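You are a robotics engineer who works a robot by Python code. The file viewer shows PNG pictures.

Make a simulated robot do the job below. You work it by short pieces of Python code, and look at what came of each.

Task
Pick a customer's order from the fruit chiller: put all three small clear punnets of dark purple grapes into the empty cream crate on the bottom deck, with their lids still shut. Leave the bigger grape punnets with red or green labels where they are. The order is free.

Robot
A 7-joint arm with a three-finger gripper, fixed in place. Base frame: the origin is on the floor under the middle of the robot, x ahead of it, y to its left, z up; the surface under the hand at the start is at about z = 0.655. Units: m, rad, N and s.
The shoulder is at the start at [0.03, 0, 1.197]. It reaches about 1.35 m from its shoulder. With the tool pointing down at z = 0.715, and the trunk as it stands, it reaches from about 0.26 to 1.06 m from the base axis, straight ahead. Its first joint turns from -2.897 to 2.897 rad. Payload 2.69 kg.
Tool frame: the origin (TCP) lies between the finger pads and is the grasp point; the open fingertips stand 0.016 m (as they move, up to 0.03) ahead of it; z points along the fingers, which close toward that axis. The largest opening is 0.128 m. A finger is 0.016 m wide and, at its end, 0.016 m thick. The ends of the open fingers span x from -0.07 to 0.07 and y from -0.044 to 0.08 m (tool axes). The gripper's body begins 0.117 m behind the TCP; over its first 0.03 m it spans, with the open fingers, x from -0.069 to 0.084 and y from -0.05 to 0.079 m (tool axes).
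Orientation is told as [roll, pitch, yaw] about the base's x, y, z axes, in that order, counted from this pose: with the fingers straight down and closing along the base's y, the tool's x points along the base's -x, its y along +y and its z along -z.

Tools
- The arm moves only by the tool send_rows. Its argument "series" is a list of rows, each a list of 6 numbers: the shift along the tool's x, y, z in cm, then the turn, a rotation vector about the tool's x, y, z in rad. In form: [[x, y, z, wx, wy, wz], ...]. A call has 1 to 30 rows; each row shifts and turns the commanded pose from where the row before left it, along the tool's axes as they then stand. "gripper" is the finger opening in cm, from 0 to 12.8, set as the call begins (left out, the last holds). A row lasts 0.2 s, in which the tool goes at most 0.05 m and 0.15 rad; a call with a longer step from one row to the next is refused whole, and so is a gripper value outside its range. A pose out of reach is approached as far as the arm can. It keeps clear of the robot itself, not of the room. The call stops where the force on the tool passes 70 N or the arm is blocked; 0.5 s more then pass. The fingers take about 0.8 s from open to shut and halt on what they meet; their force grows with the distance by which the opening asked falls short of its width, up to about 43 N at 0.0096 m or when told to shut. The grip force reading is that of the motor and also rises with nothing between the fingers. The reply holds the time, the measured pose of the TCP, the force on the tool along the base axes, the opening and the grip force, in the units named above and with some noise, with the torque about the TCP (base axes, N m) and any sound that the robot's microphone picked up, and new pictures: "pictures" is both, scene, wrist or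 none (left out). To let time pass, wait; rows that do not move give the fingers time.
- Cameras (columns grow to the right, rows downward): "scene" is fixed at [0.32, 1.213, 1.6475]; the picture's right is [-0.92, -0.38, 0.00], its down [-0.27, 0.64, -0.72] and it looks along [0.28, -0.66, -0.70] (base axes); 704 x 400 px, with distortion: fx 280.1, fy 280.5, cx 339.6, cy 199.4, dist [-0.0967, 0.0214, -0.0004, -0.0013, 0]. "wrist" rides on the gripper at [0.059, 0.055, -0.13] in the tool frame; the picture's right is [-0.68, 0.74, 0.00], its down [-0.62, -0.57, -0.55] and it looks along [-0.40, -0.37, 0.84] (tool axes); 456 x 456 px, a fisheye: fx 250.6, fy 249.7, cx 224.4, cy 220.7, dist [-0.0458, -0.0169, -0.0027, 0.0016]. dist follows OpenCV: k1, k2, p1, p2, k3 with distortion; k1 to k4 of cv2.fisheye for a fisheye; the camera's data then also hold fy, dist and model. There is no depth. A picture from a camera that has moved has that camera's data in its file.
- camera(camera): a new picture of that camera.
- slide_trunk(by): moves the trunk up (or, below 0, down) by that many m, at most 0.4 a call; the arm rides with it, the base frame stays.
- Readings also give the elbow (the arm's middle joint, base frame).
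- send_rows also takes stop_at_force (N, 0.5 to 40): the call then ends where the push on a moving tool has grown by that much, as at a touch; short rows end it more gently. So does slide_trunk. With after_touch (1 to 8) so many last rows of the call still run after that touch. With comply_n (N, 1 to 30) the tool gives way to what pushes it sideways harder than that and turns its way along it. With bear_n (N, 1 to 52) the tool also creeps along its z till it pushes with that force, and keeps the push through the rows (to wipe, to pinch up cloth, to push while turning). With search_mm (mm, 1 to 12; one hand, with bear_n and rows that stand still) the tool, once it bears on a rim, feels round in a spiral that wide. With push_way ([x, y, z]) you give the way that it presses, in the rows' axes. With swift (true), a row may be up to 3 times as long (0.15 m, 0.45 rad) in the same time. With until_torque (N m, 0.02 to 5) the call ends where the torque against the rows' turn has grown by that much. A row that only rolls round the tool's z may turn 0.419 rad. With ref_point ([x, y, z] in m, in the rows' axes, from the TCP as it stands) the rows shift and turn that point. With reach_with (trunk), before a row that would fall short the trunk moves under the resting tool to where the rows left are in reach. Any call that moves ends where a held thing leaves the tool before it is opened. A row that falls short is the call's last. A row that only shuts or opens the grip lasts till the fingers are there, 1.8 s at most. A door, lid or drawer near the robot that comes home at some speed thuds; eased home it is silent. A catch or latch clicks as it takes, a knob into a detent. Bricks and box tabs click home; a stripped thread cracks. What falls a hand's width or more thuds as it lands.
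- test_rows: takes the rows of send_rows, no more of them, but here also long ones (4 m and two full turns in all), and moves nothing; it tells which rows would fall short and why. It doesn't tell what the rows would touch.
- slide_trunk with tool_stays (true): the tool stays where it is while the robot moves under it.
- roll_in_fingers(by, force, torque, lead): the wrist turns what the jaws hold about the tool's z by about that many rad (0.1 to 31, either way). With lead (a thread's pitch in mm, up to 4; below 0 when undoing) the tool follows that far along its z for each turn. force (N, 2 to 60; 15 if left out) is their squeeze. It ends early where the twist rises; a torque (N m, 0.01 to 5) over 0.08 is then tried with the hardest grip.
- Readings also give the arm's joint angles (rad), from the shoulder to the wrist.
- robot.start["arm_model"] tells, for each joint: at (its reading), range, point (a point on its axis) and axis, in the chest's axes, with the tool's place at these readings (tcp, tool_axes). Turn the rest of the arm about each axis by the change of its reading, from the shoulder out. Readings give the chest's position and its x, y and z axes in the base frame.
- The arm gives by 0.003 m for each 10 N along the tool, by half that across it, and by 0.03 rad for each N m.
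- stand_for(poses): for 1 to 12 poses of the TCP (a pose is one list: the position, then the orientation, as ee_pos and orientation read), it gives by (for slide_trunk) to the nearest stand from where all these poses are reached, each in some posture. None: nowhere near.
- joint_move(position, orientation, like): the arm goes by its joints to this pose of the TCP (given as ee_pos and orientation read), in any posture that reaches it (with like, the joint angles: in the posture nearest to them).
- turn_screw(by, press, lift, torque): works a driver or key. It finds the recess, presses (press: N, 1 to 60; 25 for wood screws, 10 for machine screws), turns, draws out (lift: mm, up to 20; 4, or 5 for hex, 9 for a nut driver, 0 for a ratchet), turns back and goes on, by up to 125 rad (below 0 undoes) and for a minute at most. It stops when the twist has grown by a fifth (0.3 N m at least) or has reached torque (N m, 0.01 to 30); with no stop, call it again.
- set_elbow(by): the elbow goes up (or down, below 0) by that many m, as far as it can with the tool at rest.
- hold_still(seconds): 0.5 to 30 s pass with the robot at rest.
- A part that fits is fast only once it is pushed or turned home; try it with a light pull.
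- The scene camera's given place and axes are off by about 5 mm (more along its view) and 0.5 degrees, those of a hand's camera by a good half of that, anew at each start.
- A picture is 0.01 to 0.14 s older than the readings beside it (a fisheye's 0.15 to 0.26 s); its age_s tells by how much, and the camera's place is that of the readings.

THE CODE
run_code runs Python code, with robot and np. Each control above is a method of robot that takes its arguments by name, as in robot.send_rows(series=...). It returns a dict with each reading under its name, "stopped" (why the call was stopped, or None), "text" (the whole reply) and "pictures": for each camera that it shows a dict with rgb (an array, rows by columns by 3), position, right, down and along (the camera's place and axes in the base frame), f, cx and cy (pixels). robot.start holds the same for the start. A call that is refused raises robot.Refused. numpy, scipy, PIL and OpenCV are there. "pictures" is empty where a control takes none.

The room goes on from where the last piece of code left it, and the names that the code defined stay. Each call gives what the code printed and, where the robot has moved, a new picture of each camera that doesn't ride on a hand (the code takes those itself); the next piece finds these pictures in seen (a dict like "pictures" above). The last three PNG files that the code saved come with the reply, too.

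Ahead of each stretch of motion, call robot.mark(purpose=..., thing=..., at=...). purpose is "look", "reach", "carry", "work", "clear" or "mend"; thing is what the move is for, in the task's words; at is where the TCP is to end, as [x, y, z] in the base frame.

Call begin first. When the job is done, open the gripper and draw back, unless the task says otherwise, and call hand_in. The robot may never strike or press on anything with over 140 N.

Request:
begin()

```text
The code runs in /workdir/runs/start0.
time: 0.0
ee_pos: [0.5936, -0.3691, 1.2299]
orientation: [-0.002, 0.001, 0.001]
ft_force: [0.2, 0.1, 0.2]
wrist_torque: [0.03, 0.0, 0.0]
opening: 0.128
grip_force: 0.1
joint angles: [0.579, 0.026, 0.534, 1.443, 0.0, 1.138, -0.579]
elbow: [0.1909, -0.106, 1.6811]
trunk travel left (down, up): [-0.144, 0.206]
chest position: [-0.0001, 0.0005, 1.1971]
chest axes: [[1.0, -0.0001, -0.0001], [0.0001, 1.0, 0.0], [0.0001, 0.0, 1.0]]
at 0 s; pictures: scene
```

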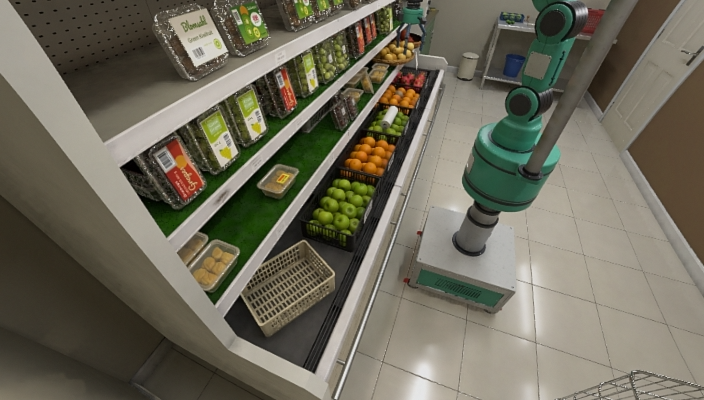

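```python
from PIL import Image
import cv2
print(robot.start.keys())
print(robot.start['arm_model'])
r=robot.camera(camera='scene'); S=r['pictures']['scene']
w=robot.camera(camera='wrist'); W=w['pictures']['wrist']
print({k:v for k,v in S.items() if k!='rgb'})
print({k:v for k,v in W.items() if k!='rgb'})
Image.fromarray(S['rgb']).resize((1760,1000),Image.LANCZOS).save('s.png')
Image.fromarray(W['rgb']).resize((1140,1140),Image.LANCZOS).save('w.png')
Image.fromarray(S['rgb'][0:170,270:470]).resize((1400,1190),Image.LANCZOS).save('s2.png')
```

```text
dict_keys(['stopped', 'text', 'time', 'ee_pos', 'orientation', 'ft_force', 'wrist_torque', 'opening', 'grip_force', 'joint angles', 'elbow', 'trunk travel left (down, up)', 'chest position', 'chest axes', 'pictures', 'arm_model'])
{'at': [0.5798, 0.02583, 0.53407, 1.44409, 0.0, 1.13778, -0.57945], 'range': [[-2.86234, 2.86234], [-1.46608, 2.05949], [-0.45379, 1.65806], [0.03491, 2.56563], [-2.86234, 2.86234], [-2.00713, 2.00713], [-3.00197, 3.00197]], 'point': [[0.0299, 0.0, -0.1777], [0.0299, 0.0, 0.0003], [0.0358, -0.0038, 0.2758], [0.1902, -0.1049, 0.4854], [0.3296, -0.1962, 0.458], [0.5923, -0.3683, 0.3128], [0.5923, -0.3683, 0.2428]], 'axis': [[0.0001, 0.0, -1.0], [0.5479, 0.8366, 0.0], [0.5479, 0.8366, 0.0], [0.5479, 0.8366, 0.0], [0.7594, -0.4973, -0.4195], [0.5478, 0.8366, -0.0001], [0.0001, -0.0001, -1.0]], 'slides': [False, False, False, False, False, False, False], 'tcp': [0.5923, -0.3683, 0.0328], 'tool_axes': [[-1.0, 0.0004, -0.0001], [0.0004, 1.0, -0.0001], [0.0001, -0.0001, -1.0]]}
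{'position': array([0.32  , 1.213 , 1.6475]), 'right': array([-0.923 , -0.3847,  0.    ]), 'down': array([-0.2684,  0.6439, -0.7165]), 'along': array([ 0.2757, -0.6613, -0.6976]), 'f': 280.1, 'cx': 339.6, 'cy': 199.4, 'fy': 280.5, 'dist': array([-0.0967,  0.0214, -0.0004, -0.0013,  0.    ]), 'model': 'radial', 'age_s': 0.091}
{'position': array([ 0.5342, -0.3127,  1.3584]), 'right': array([ 0.6766,  0.7363, -0.001 ]), 'down': array([ 0.6162, -0.5655,  0.5481]), 'along': array([ 0.4031, -0.3715, -0.8364]), 'f': 250.6, 'cx': 224.4, 'cy': 220.7, 'fy': 249.7, 'dist': array([-0.0458, -0.0169, -0.0027,  0.0016]), 'model': 'fisheye', 'age_s': 0.217}
at 0 s; pictures: s.png, w.png, s2.png
```

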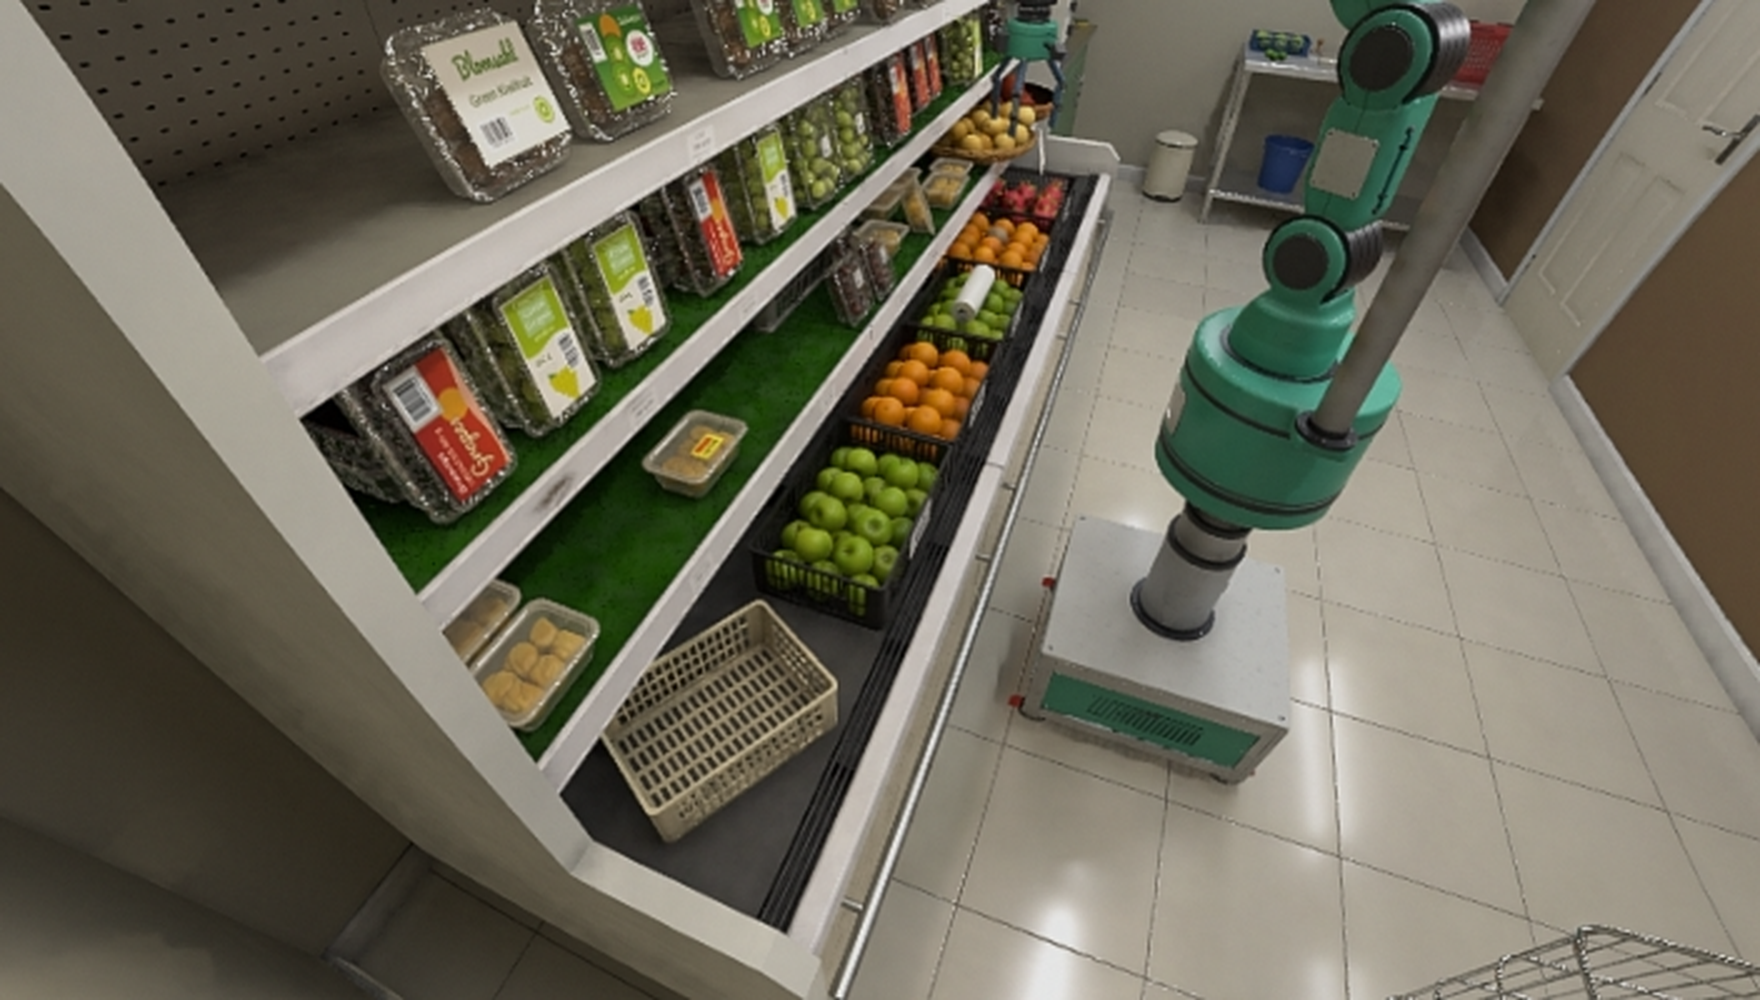

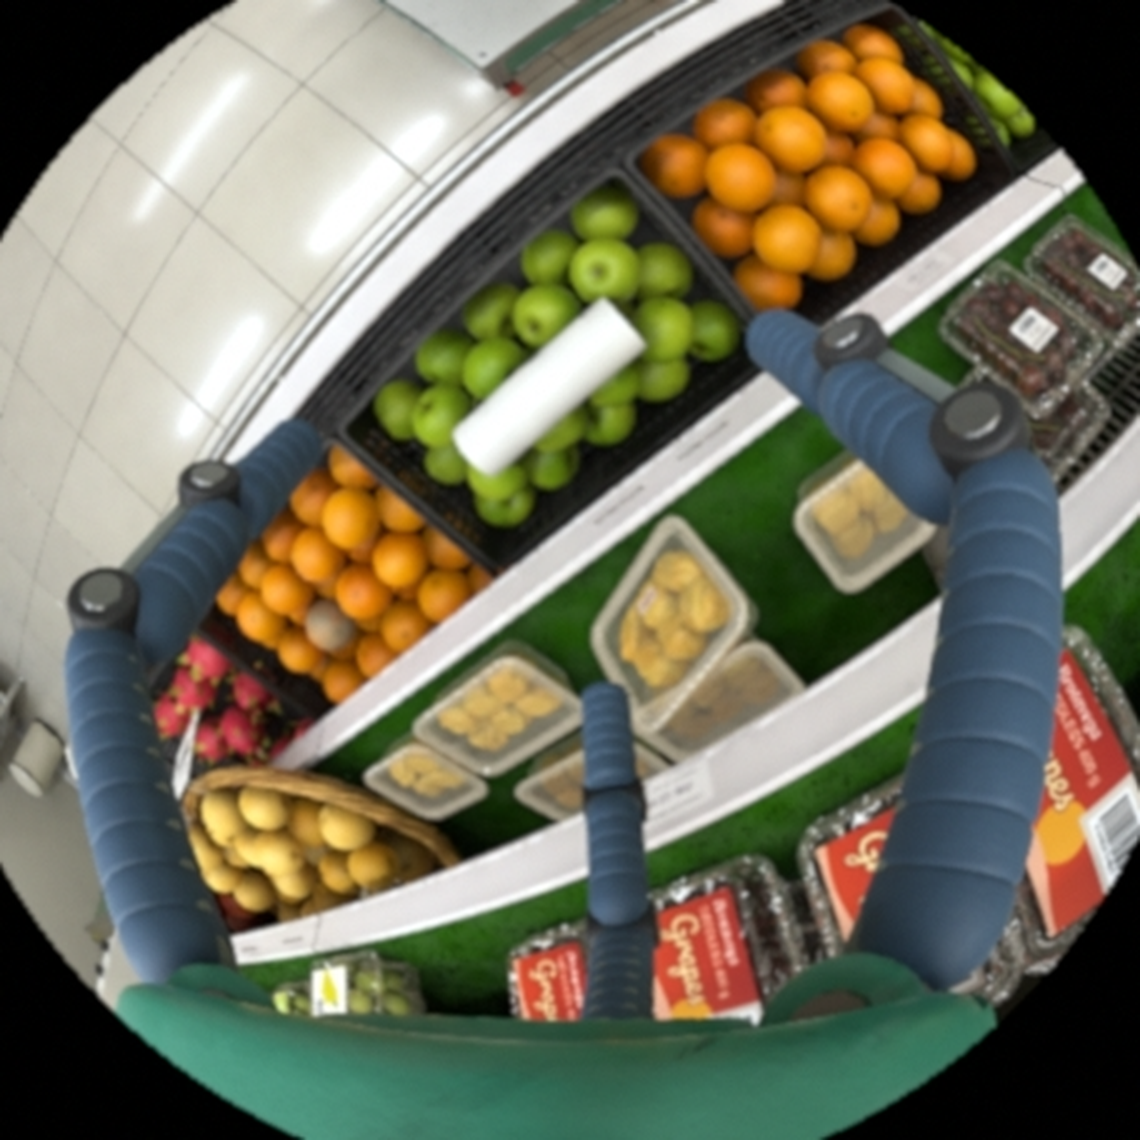

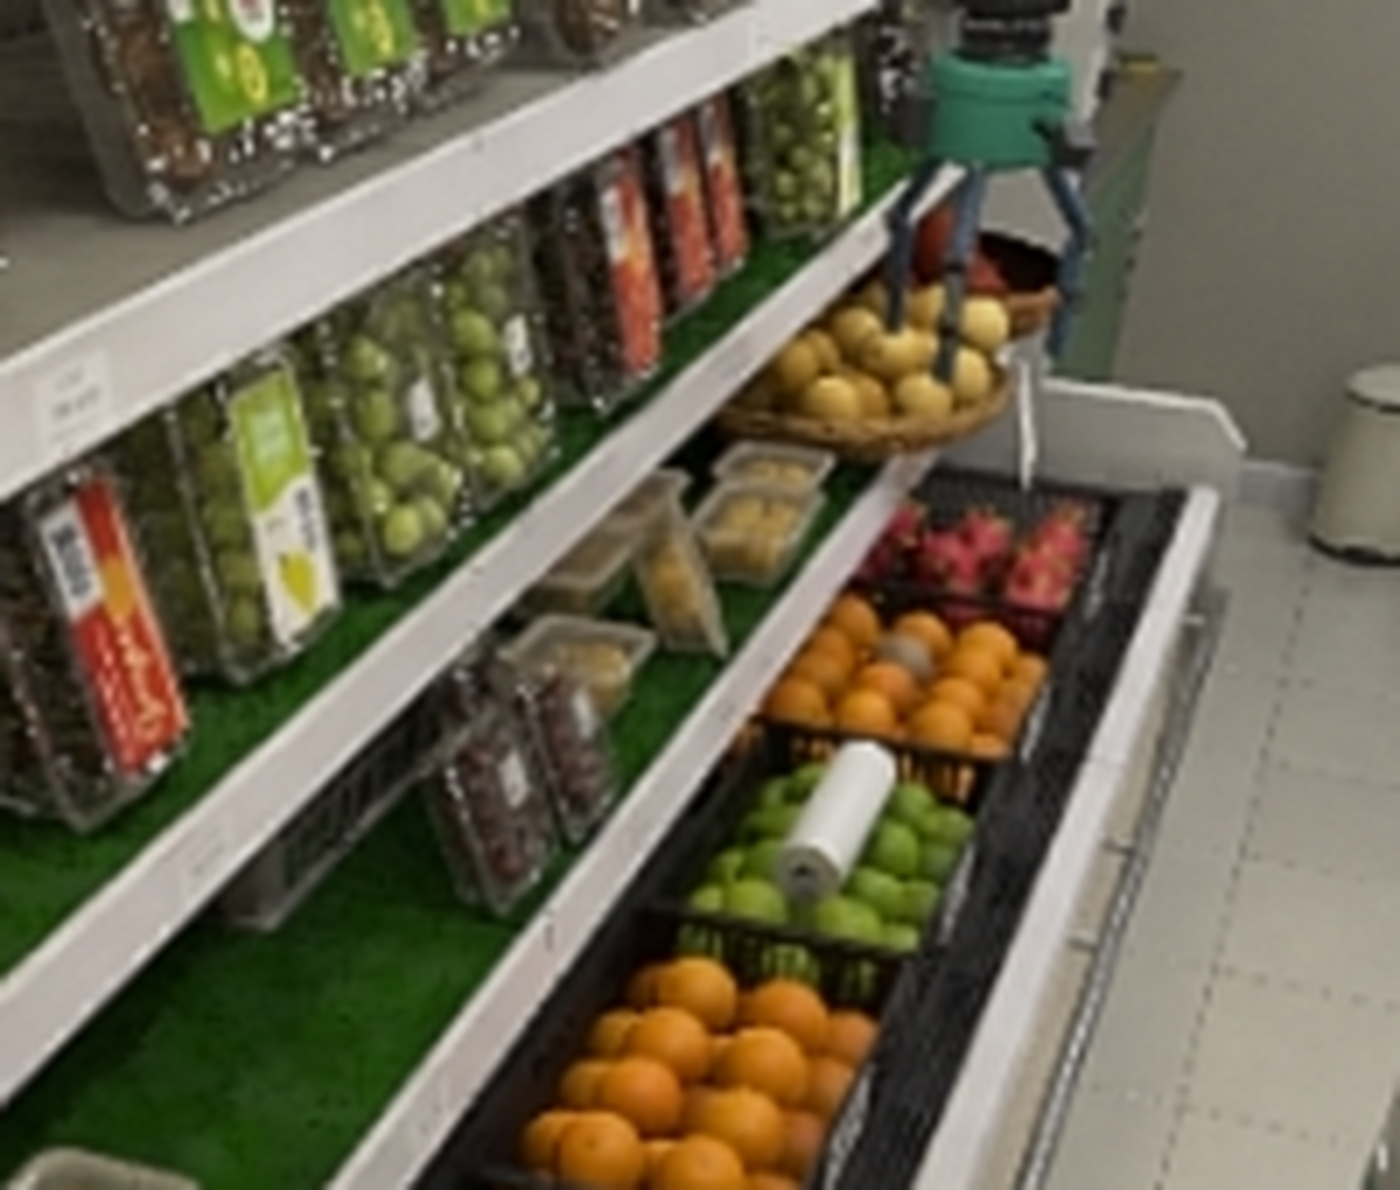

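```python
from scipy.spatial.transform import Rotation as Rot
from PIL import ImageDraw
np.set_printoptions(precision=4,suppress=True)
def Kof(P): return np.array([[P['f'],0,P['cx']],[0,P['fy'],P['cy']],[0,0,1.]])
def Rof(P): return np.array([P['right'],P['down'],P['along']]).T
def ray(P,u,v):
    p=np.array([[[u,v]]],float)
    if P['model']=='fisheye':
        x=(u-P['cx'])/P['f']; y=(v-P['cy'])/P['fy']; td=np.hypot(x,y); k=P['dist']; t=td
        for i in range(30):
            t=td/(1+k[0]*t**2+k[1]*t**4+k[2]*t**6+k[3]*t**8)
        d=np.array([np.sin(t)*x/td,np.sin(t)*y/td,np.cos(t)])
    else:
        q=cv2.undistortPointsIter(p,Kof(P),np.array(P['dist']),None,None,(3,100,1e-9))[0,0]
        d=np.array([q[0],q[1],1.])
    d=Rof(P)@d
    return d/np.linalg.norm(d)
def proj(P,X):
    X=np.atleast_2d(np.array(X,float))
    c=(X-P['position'])@Rof(P)
    if P['model']=='fisheye':
        r=np.hypot(c[:,0],c[:,1])+1e-12; t=np.arctan2(r,c[:,2]); k=P['dist']
        td=t*(1+k[0]*t**2+k[1]*t**4+k[2]*t**6+k[3]*t**8)
        return np.c_[P['cx']+P['f']*td*c[:,0]/r,P['cy']+P['fy']*td*c[:,1]/r]
    return cv2.projectPoints(c,np.zeros(3),np.zeros(3),Kof(P),np.array(P['dist']))[0][:,0]
def hit(P,u,v,axis,val):
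    d=ray(P,u,v); return P['position']+d*(val-P['position'][axis])/d[axis]
def tri(obs):
    A=np.zeros((3,3));b=np.zeros(3)
    for P,u,v in obs:
        d=ray(P,u,v);M=np.eye(3)-np.outer(d,d);A+=M;b+=M@P['position']
    X=np.linalg.solve(A,b)
    return X,[np.round(proj(P,X)[0]-[u,v],1) for P,u,v in obs]
def snap(cam,n=6):
    Ps=[robot.camera(camera=cam)['pictures'][cam] for i in range(n)]
    P=dict(Ps[-1]); P['rgb']=np.mean([p['rgb'].astype(float) for p in Ps],0).round().astype(np.uint8)
    for k in ['position','right','down','along']: P[k]=np.mean([p[k] for p in Ps],0)
    return P
def crop(P,x0,y0,x1,y1,name,s=None,gamma=0.75,grid=10,lines=None,pts=None):
    if s is None: s=int(1200/max(x1-x0,y1-y0))
    a=(255*(P['rgb'][y0:y1,x0:x1]/255.)**gamma).astype(np.uint8)
    im=Image.fromarray(a).resize(((x1-x0)*s,(y1-y0)*s),Image.BICUBIC)
    d=ImageDraw.Draw(im)
    T=lambda q:((q[0]-x0+.5)*s,(q[1]-y0+.5)*s)
    if grid:
        for x in range(-(-x0//grid)*grid,x1,grid):
            X=(x-x0+.5)*s; d.line([(X,0),(X,8)],fill='yellow'); d.text((X+2,8),str(x),fill='yellow')
            for y in range(-(-y0//grid)*grid,y1,grid):
                Y=(y-y0+.5)*s; d.ellipse([X-1,Y-1,X+1,Y+1],fill='cyan')
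        for y in range(-(-y0//grid)*grid,y1,grid):
            Y=(y-y0+.5)*s; d.line([(0,Y),(8,Y)],fill='yellow'); d.text((10,Y-5),str(y),fill='yellow')
    for L in (lines or []):
        a,b=np.array(L[0]),np.array(L[1]); col=L[2] if len(L)>2 else 'red'
        q=proj(P,a+np.linspace(0,1,20)[:,None]*(b-a))
        d.line([T(p) for p in q],fill=col,width=1)
    for p in (pts or []):
        X,Y=T(proj(P,p)[0]); d.ellipse([X-4,Y-4,X+4,Y+4],outline='magenta')
    im.save(name)
S0=snap('scene',10); W0=snap('wrist',10)
crop(S0,295,75,385,145,'s.png')
crop(W0,346,70,456,210,'w.png')
crop(S0,220,220,360,350,'s2.png')
```

```text
at 0 s; pictures: s.png, w.png, s2.png
```

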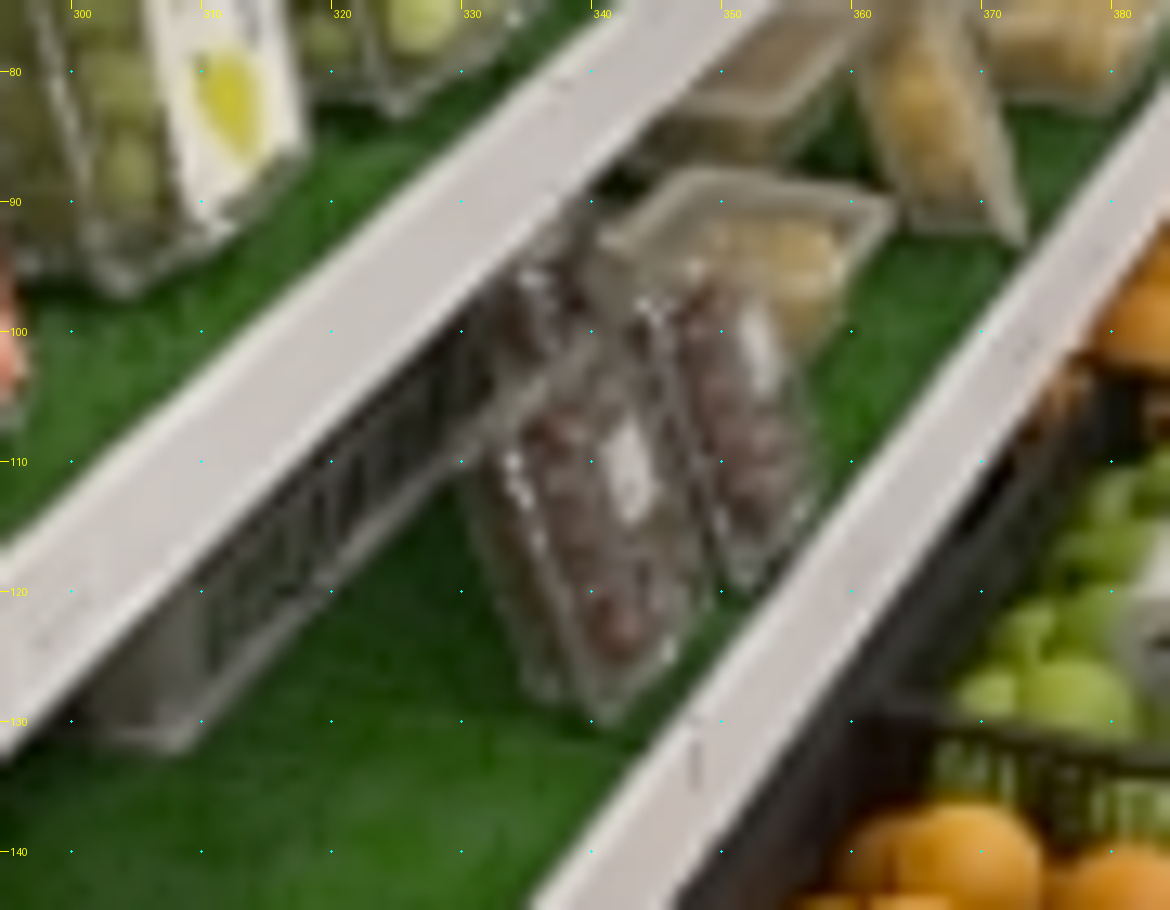

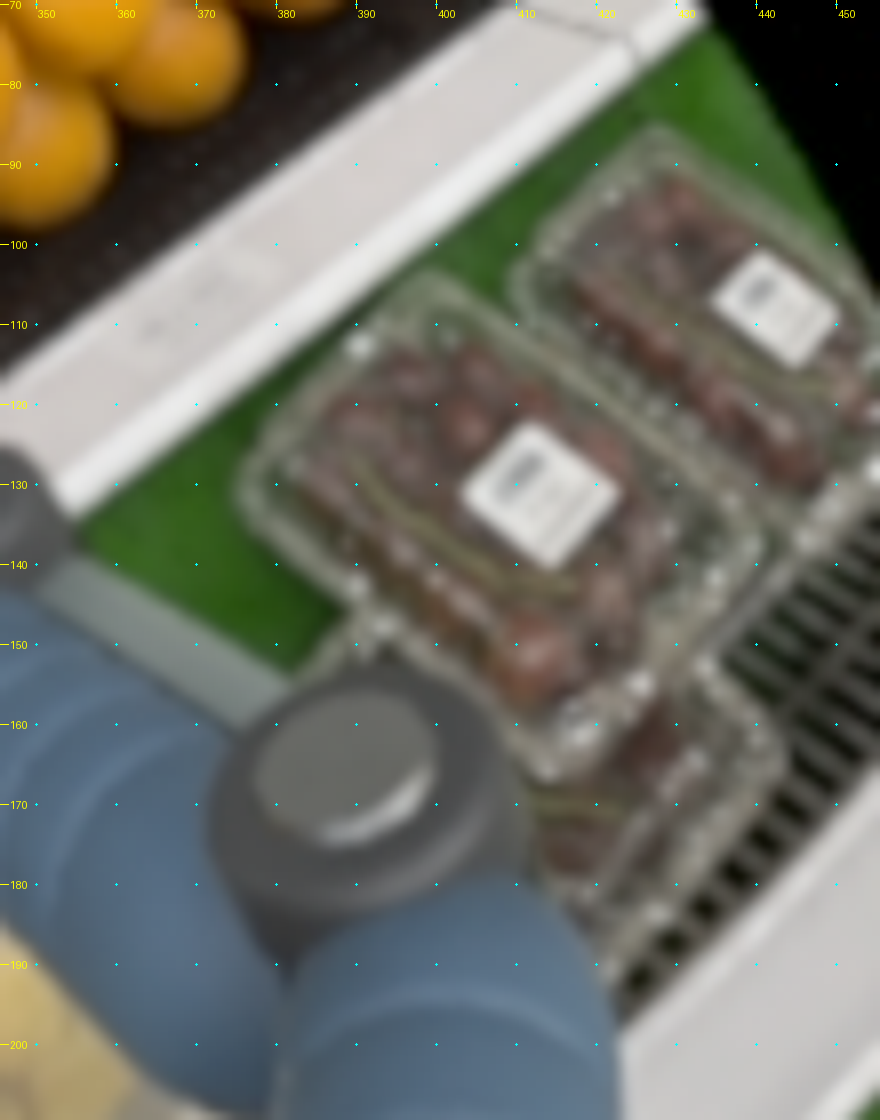

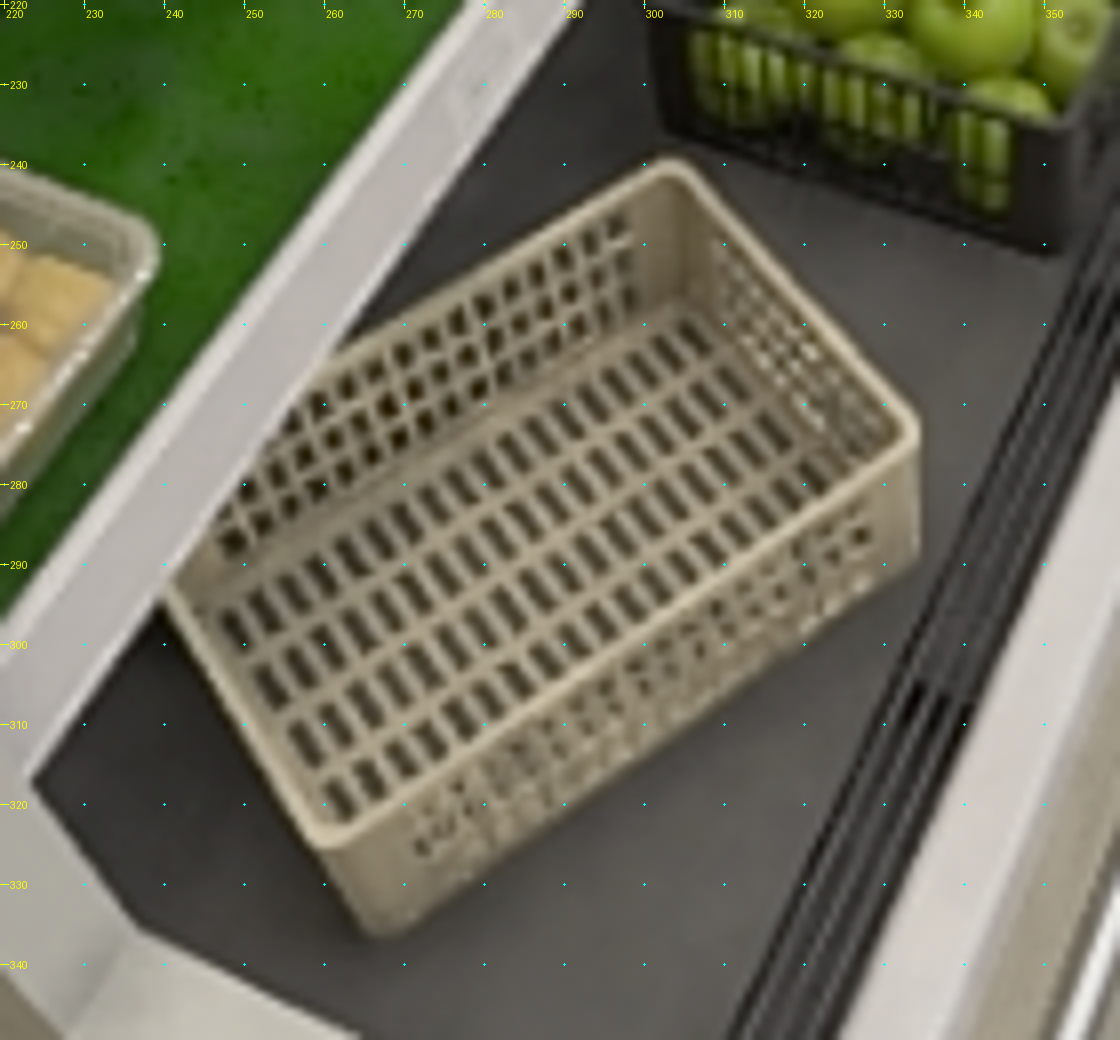

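```python
print('labA',tri([(S0,342.8,111),(W0,442.5,108)]))
print('labB',tri([(S0,353,101.5),(W0,413,131)]))
print('A low +y',tri([(S0,341,130),(W0,427.5,84.5)]))
print('A low -y',tri([(S0,349.5,120),(W0,408.5,106)]))
print('B low +y',tri([(S0,351.5,120),(W0,399,103)]))
print('B low -y',tri([(S0,358,111),(W0,374.5,131.5)]))
print('B top +y',tri([(S0,343,98),(W0,442,137)]))
crop(S0,250,20,460,200,'s.png',grid=10)
crop(W0,130,0,456,330,'w.png',grid=10,s=4)
crop(S0,90,110,420,400,'s2.png',grid=10,s=4)
```

```text
labA (array([0.7969, 0.0282, 1.0084]), [array([-0.1, -0. ]), array([-0.1, -0.1])])
labB (array([ 0.7881, -0.0904,  1.0091]), [array([-0.1, -0.1]), array([-0.1, -0.2])])
A low +y (array([0.7819, 0.0797, 0.9311]), [array([0.5, 0.4]), array([0.9, 1.2])])
A low -y (array([ 0.7829, -0.027 ,  0.9364]), [array([-0.4, -0.3]), array([-0.7, -0.8])])
B low +y (array([ 0.7737, -0.043 ,  0.9272]), [array([0.4, 0.3]), array([0.7, 0.9])])
B low -y (array([ 0.7789, -0.1438,  0.9348]), [array([-0.5, -0.4]), array([-1. , -1.3])])
B top +y (array([ 0.8213, -0.0369,  1.043 ]), [array([0.2, 0.2]), array([0.4, 0.7])])
at 0 s; pictures: s.png, w.png, s2.png
```

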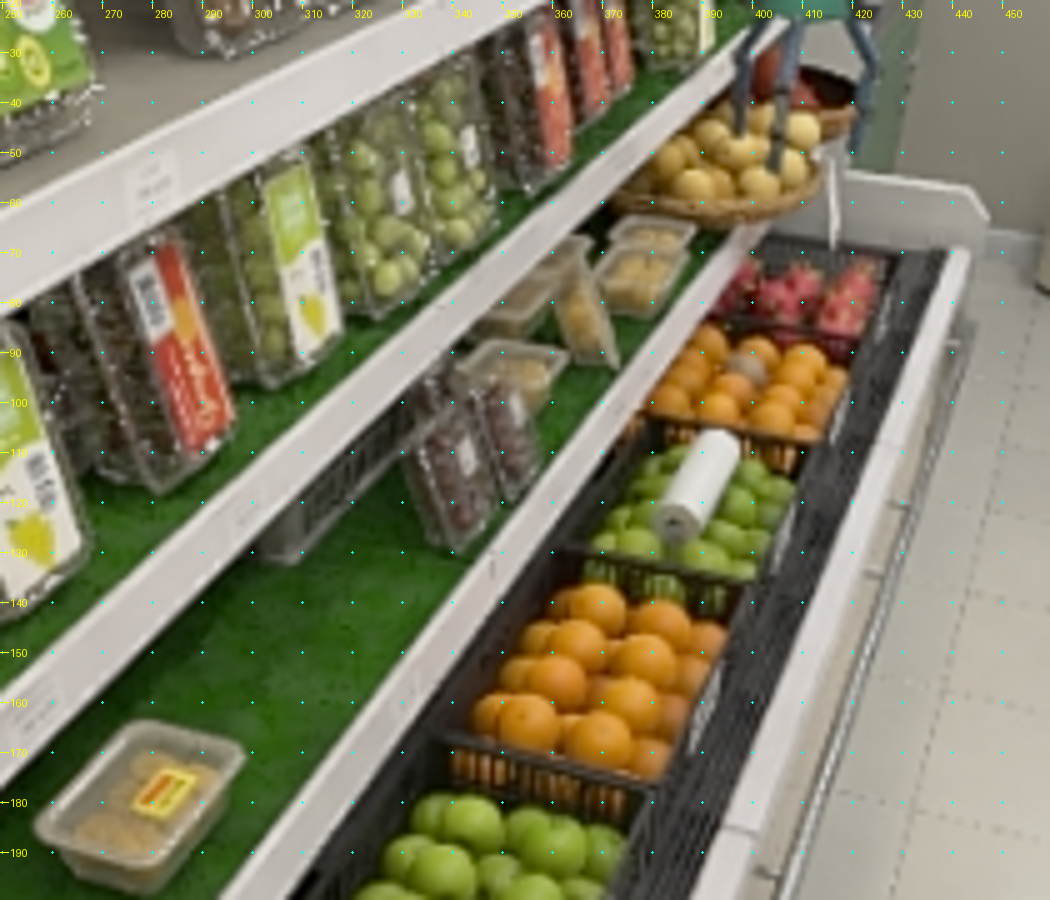

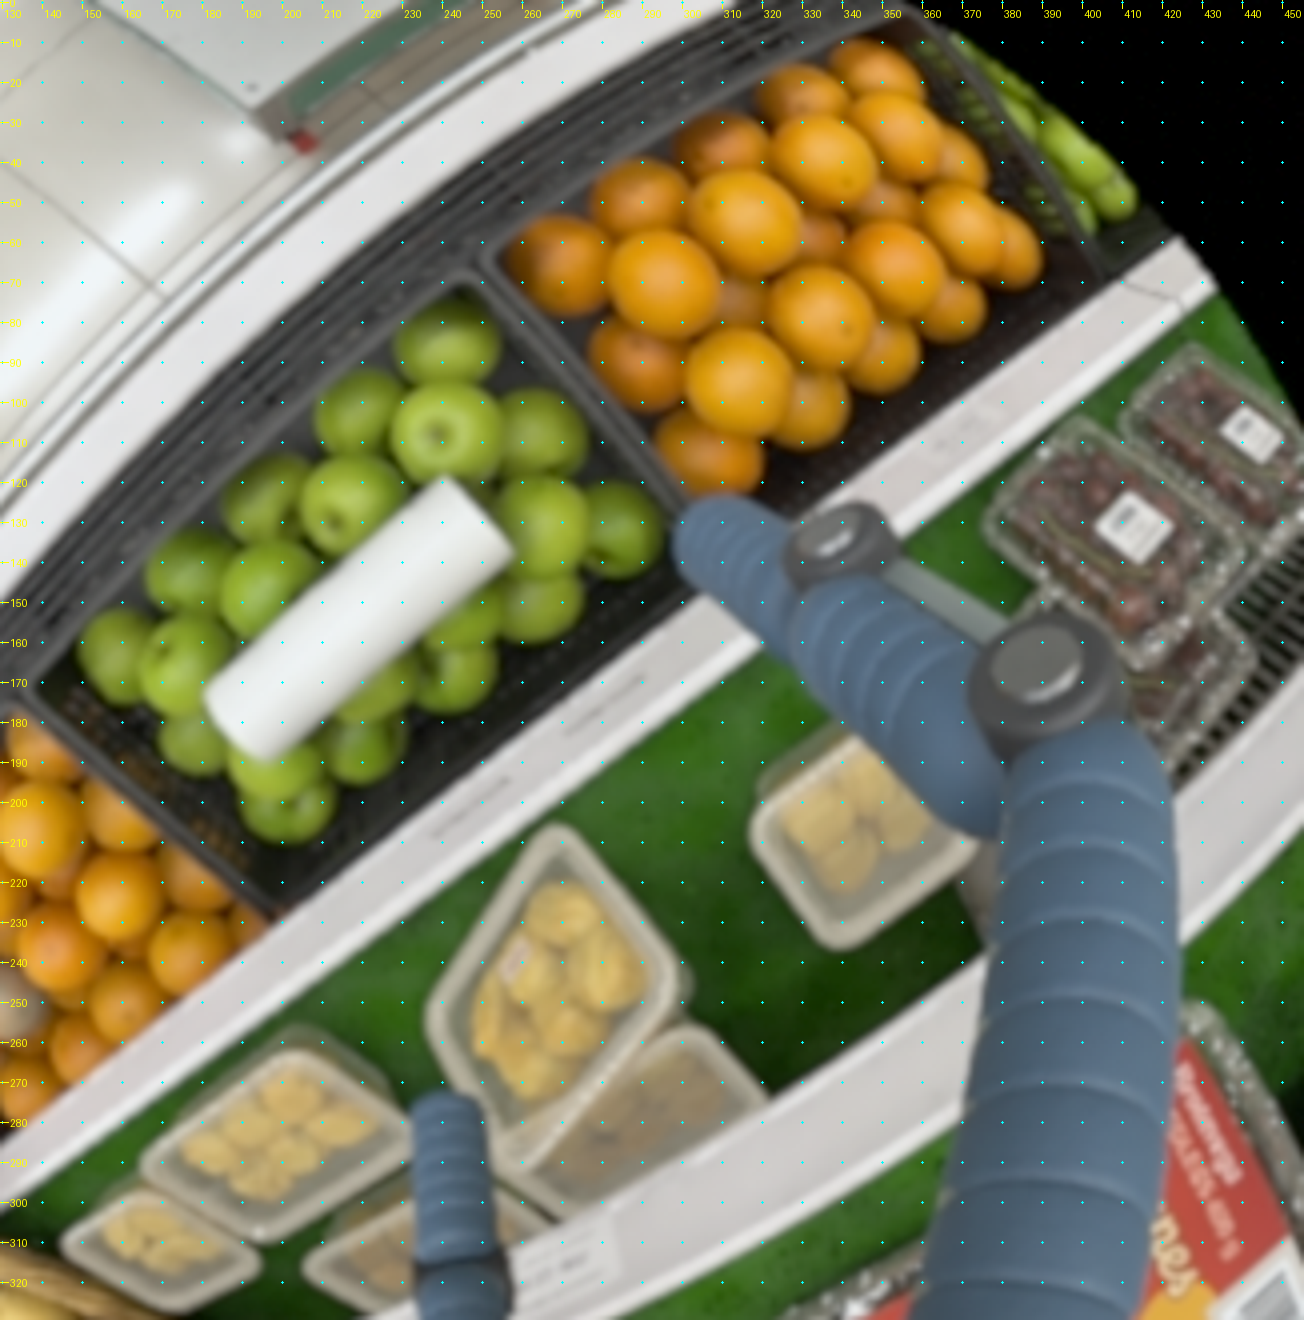

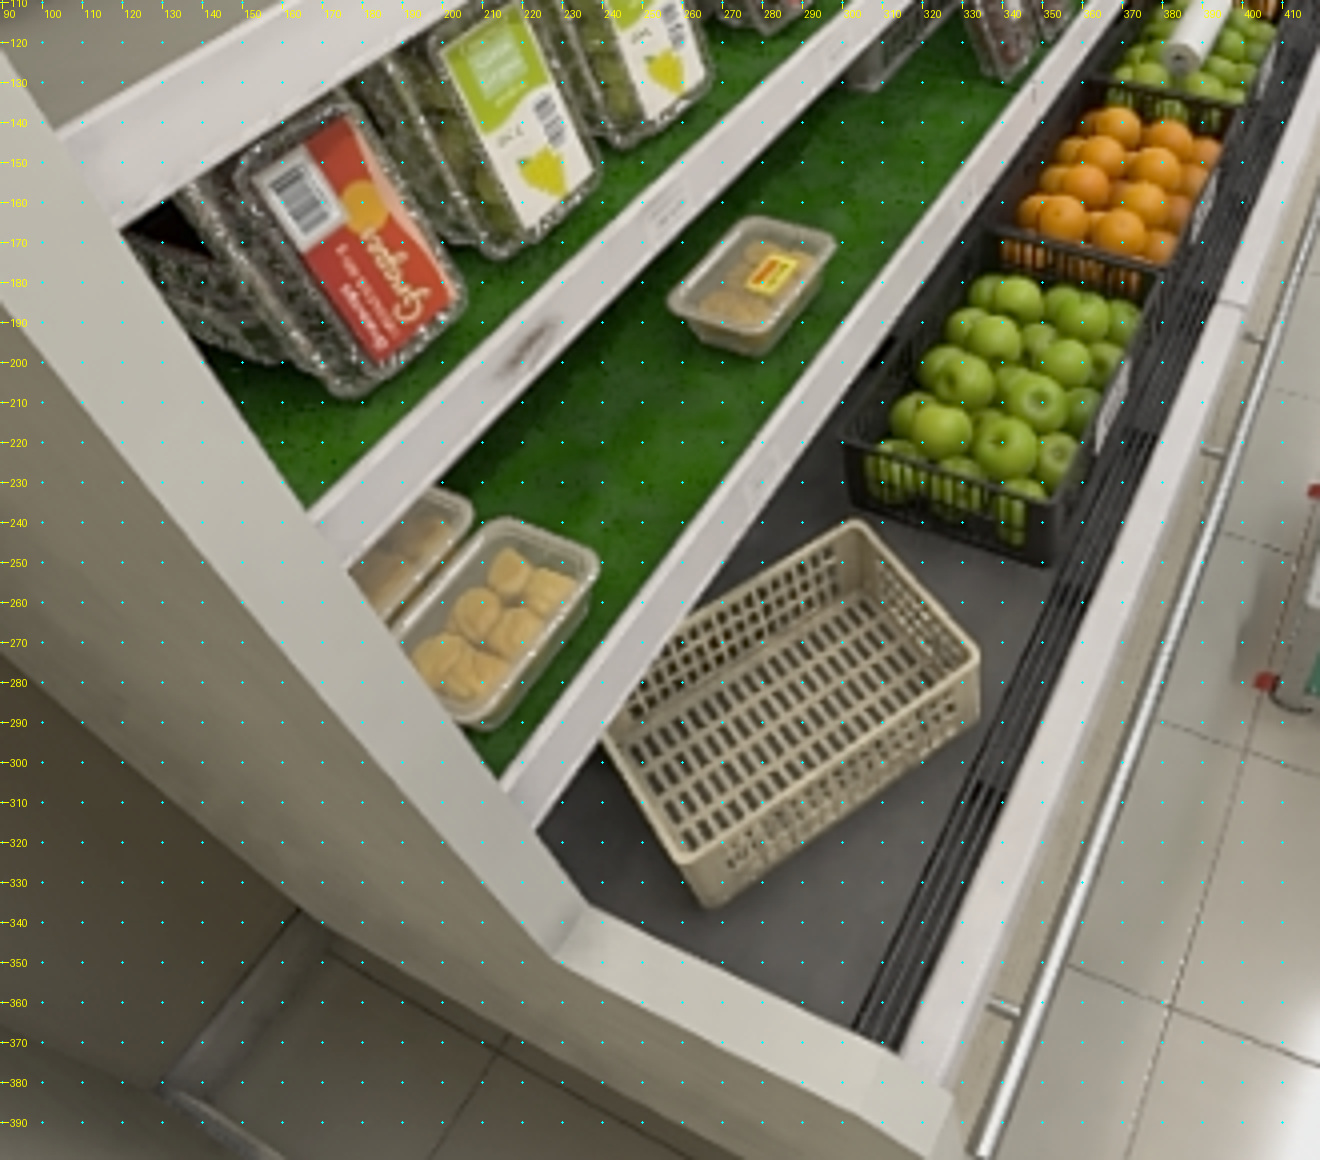

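```python
def plane(P,pts):
    D=np.array([ray(P,*p) for p in pts]); n=np.linalg.svd(D)[2][-1]; return n,n@P['position'],D@n
def line2(o1,o2,ys=(0,0.8)):
    n1,c1,e1=plane(*o1);n2,c2,e2=plane(*o2)
    return [np.linalg.solve(np.array([n1,n2,[0,1,0]]),[c1,c2,y]) for y in ys],e1,e2
print(line2((S0,[(214,305),(277,220),(335.5,144),(384,81.5)]),(W0,[(433,72),(355,135.5),(319,163),(130,298)])))
print(line2((S0,[(223.5,316.5),(290.5,220),(346.5,144),(384,92.5)]),(W0,[(423,58),(346,116),(130,286)])))
print(line2((S0,[(165.5,237),(295,116),(340,75)]),(W0,[(425,237),(456,203),(369,275),(300,322)])))
print(line2((S0,[(176,251),(295,133),(354,75)]),(W0,[(423,199),(456,166),(375,238),(322,274)])))
print('crate corner orange', tri([(S0,377,177),(W0,354,2)]), tri([(S0,398,137),(W0,249,64)]))
print('roll',tri([(S0,384.5,124),(W0,248,128)]))
for z in (0.5,0.55,0.6,0.655):
    print(z,[hit(S0,u,v,2,z) for u,v in [(267,337),(334.5,290),(305,257)]])
    for h in (0.08,0.1,0.12): print('   ',h,[hit(S0,u,v,2,z+h) for u,v in [(260,326),(335,272),(303,238.5)]])
```

```text
([array([0.7864, 0.    , 0.8917]), array([0.8603, 0.8   , 0.7682])], array([-0.0008,  0.0013, -0.0001, -0.0004]), array([ 0.0058, -0.0028, -0.0041,  0.0039]))
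([array([0.7375, 0.    , 0.8914]), array([0.7189, 0.8   , 0.9261])], array([-0.0017,  0.0029, -0.0007, -0.0008]), array([ 0.0006, -0.0007,  0.0003]))
([array([0.8394, 0.    , 1.1544]), array([0.846 , 0.8   , 1.1447])], array([ 0.0003, -0.0011,  0.0009]), array([ 0.0073,  0.0001, -0.0133,  0.0064]))
([array([0.7726, 0.    , 1.1591]), array([0.7444, 0.8   , 1.1929])], array([ 0.0008, -0.0021,  0.0015]), array([-0.0003,  0.0005, -0.0006,  0.0005]))
crate corner orange (array([0.5525, 0.1485, 0.7558]), [array([1.8, 0.5]), array([2.5, 2.2])]) (array([ 0.5482, -0.2457,  0.765 ]), [array([0.7, 0.1]), array([1.6, 1.2])])
roll (array([ 0.6646, -0.3547,  0.7691]), [array([0.4, 0.1]), array([0.8, 0.8])])
0.5 [array([0.738 , 0.9603, 0.5   ]), array([0.5725, 0.6659, 0.5   ]), array([0.7744, 0.5608, 0.5   ])]
    0.08 [array([0.7557, 0.9534, 0.58  ]), array([0.5867, 0.6249, 0.58  ]), array([0.8005, 0.5161, 0.58  ])]
    0.1 [array([0.7475, 0.9583, 0.6   ]), array([0.5817, 0.6359, 0.6   ]), array([0.7915, 0.5292, 0.6   ])]
    0.12 [array([0.7393, 0.9631, 0.62  ]), array([0.5767, 0.6469, 0.62  ]), array([0.7825, 0.5422, 0.62  ])]
0.55 [array([0.7198, 0.9713, 0.55  ]), array([0.5615, 0.6897, 0.55  ]), array([0.7546, 0.5892, 0.55  ])]
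    0.08 [array([0.7353, 0.9656, 0.63  ]), array([0.5742, 0.6524, 0.63  ]), array([0.778 , 0.5488, 0.63  ])]
    0.1 [array([0.7271, 0.9704, 0.65  ]), array([0.5692, 0.6635, 0.65  ]), array([0.769 , 0.5618, 0.65  ])]
    0.12 [array([0.7189, 0.9753, 0.67  ]), array([0.5642, 0.6745, 0.67  ]), array([0.76  , 0.5749, 0.67  ])]
0.6 [array([0.7016, 0.9823, 0.6   ]), array([0.5505, 0.7136, 0.6   ]), array([0.7348, 0.6176, 0.6   ])]
    0.08 [array([0.7148, 0.9777, 0.68  ]), array([0.5617, 0.68  , 0.68  ]), array([0.7555, 0.5814, 0.68  ])]
    0.1 [array([0.7067, 0.9826, 0.7   ]), array([0.5567, 0.691 , 0.7   ]), array([0.7465, 0.5945, 0.7   ])]
    0.12 [array([0.6985, 0.9875, 0.72  ]), array([0.5517, 0.702 , 0.72  ]), array([0.7375, 0.6075, 0.72  ])]
0.655 [array([0.6816, 0.9944, 0.655 ]), array([0.5384, 0.7398, 0.655 ]), array([0.713 , 0.6489, 0.655 ])]
    0.08 [array([0.6924, 0.9911, 0.735 ]), array([0.548 , 0.7103, 0.735 ]), array([0.7307, 0.6173, 0.735 ])]
    0.1 [array([0.6842, 0.996 , 0.755 ]), array([0.543 , 0.7213, 0.755 ]), array([0.7217, 0.6304, 0.755 ])]
    0.12 [array([0.6761, 1.0008, 0.775 ]), array([0.538 , 0.7323, 0.775 ]), array([0.7127, 0.6434, 0.775 ])]
at 0 s; pictures: none, as the robot has not moved
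```

```python
from scipy.spatial.transform import Slerp, RotationSpline
from scipy.interpolate import CubicSpline, PchipInterpolator
R0=np.diag([-1.,1,-1])
def o2R(o): return Rot.from_euler('xyz',o).as_matrix()@R0
def R2o(R): return Rot.from_matrix(R@R0.T).as_euler('xyz')
last=robot.start
def cur(): return np.array(last['ee_pos'],float),o2R(last['orientation'])
def toolR(down,yaw,roll=0):
    # tool z 'down' deg below level, heading yaw deg; roll deg about tool z
    return Rot.from_euler('z',yaw,degrees=True).as_matrix()@Rot.from_euler('y',-(90-down),degrees=True).as_matrix()@R0@Rot.from_euler('z',roll,degrees=True).as_matrix()
def path(wps,start=None,v=0.04,w=0.12,smooth=0.12,ease=True):
    p0,Ra=start if start is not None else cur()
    Ps=np.array([p0]+[np.array(a[0],float) for a in wps]); Rs=Rot.from_matrix([Ra]+[a[1] for a in wps])
    d=[max(np.linalg.norm(Ps[i+1]-Ps[i])/v,(Rs[i].inv()*Rs[i+1]).magnitude()/w,1e-3) for i in range(len(wps))]
    t=np.r_[0,np.cumsum(d)]; T=t[-1]
    N=400; tt=np.linspace(0,T,N)
    pp=np.c_[[np.interp(tt,t,Ps[:,k]) for k in range(3)]].T
    q=Slerp(t,Rs)(np.clip(tt,0,T)).as_quat()
    for i in range(1,N):
        if q[i]@q[i-1]<0:q[i]*=-1
    X=np.c_[pp,q]
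    k=int(min(N//4,max(1,smooth*8/T*N)))
    if len(wps)>1 and smooth>0:
        Xe=np.r_[2*X[0]-X[k:0:-1],X,2*X[-1]-X[-2:-k-2:-1]]
        ker=np.hanning(2*k+3)[1:-1];ker/=ker.sum()
        X=np.c_[[np.convolve(Xe[:,j],ker,'valid') for j in range(7)]].T
    n=int(np.ceil(T+(1.0 if ease else 0)))
    sp=np.ones(n)
    if ease and n>=3: sp[0]=sp[-1]=0.5
    s=np.cumsum(sp)/sp.sum()*T
    Y=np.c_[[np.interp(s,tt,X[:,j]) for j in range(7)]].T
    poses=[(y[:3],Rot.from_quat(y[3:]).as_matrix()) for y in Y]
    rows=[];p,R=p0,Ra
    for p1,R1 in poses:
        rows.append([float(x) for x in np.r_[R.T@(p1-p)*100,Rot.from_matrix(R.T@R1).as_rotvec()]]);p,R=p1,R1
    return rows,poses
def show(r):
    print({k:r.get(k) for k in ['stopped','time','ee_pos','orientation','ft_force','wrist_torque','opening','grip_force','joint angles','elbow']})
    for l in r['text'].split('\n'):
        if 'sound' in l.lower() or 'heard' in l.lower(): print(l)
def go(wps,v=0.04,w=0.12,smooth=0.12,start=None,**kw):
    global last
    rows,_=path(wps,start,v,w,smooth)
    for i in range(0,len(rows),30):
        last=robot.send_rows(series=rows[i:i+30],**kw)
        if last['stopped']: break
    show(last); return last
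rows,_=path([((0.62,-0.04,1.08),toolR(30,0))])
print(len(rows)); print(robot.test_rows(series=rows)['text'])
```

```text
11
every row is in reach
at 0 s; pictures: scene
```

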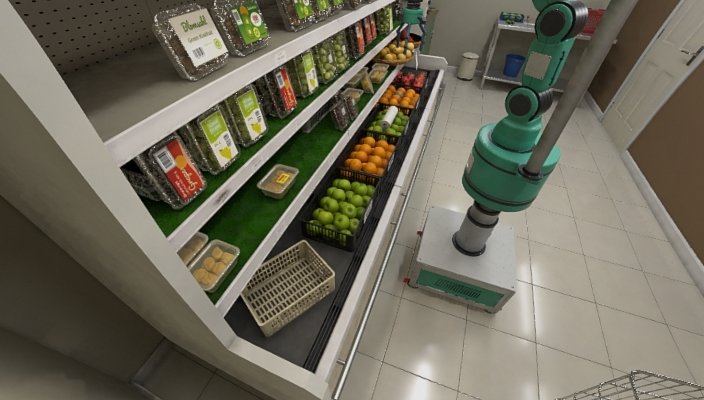

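```python
robot.mark(purpose='reach',thing='small clear punnet of dark purple grapes',at=[0.65,0.025,1.07])
go([((0.65,0.025,1.07),toolR(30,0))])
W1=snap('wrist',8); S1=snap('scene',6)
crop(W1,0,0,456,456,'w.png',s=3,grid=20)
crop(S1,280,0,600,220,'s.png',grid=20)
```

```text
{'stopped': None, 'time': 3.9, 'ee_pos': [0.6422, -0.0174, 1.0876], 'orientation': [0.004, -0.929, -0.005], 'ft_force': [-0.4, -0.4, -1.0], 'wrist_torque': [0.02, -0.05, -0.01], 'opening': 0.128, 'grip_force': 0.1, 'joint angles': [0.044, -1.035, 1.658, 1.613, 2.169, 0.042, -2.192], 'elbow': [-0.0106, 0.0037, 1.5356]}
at 4 s; pictures: scene, w.png, s.png
```

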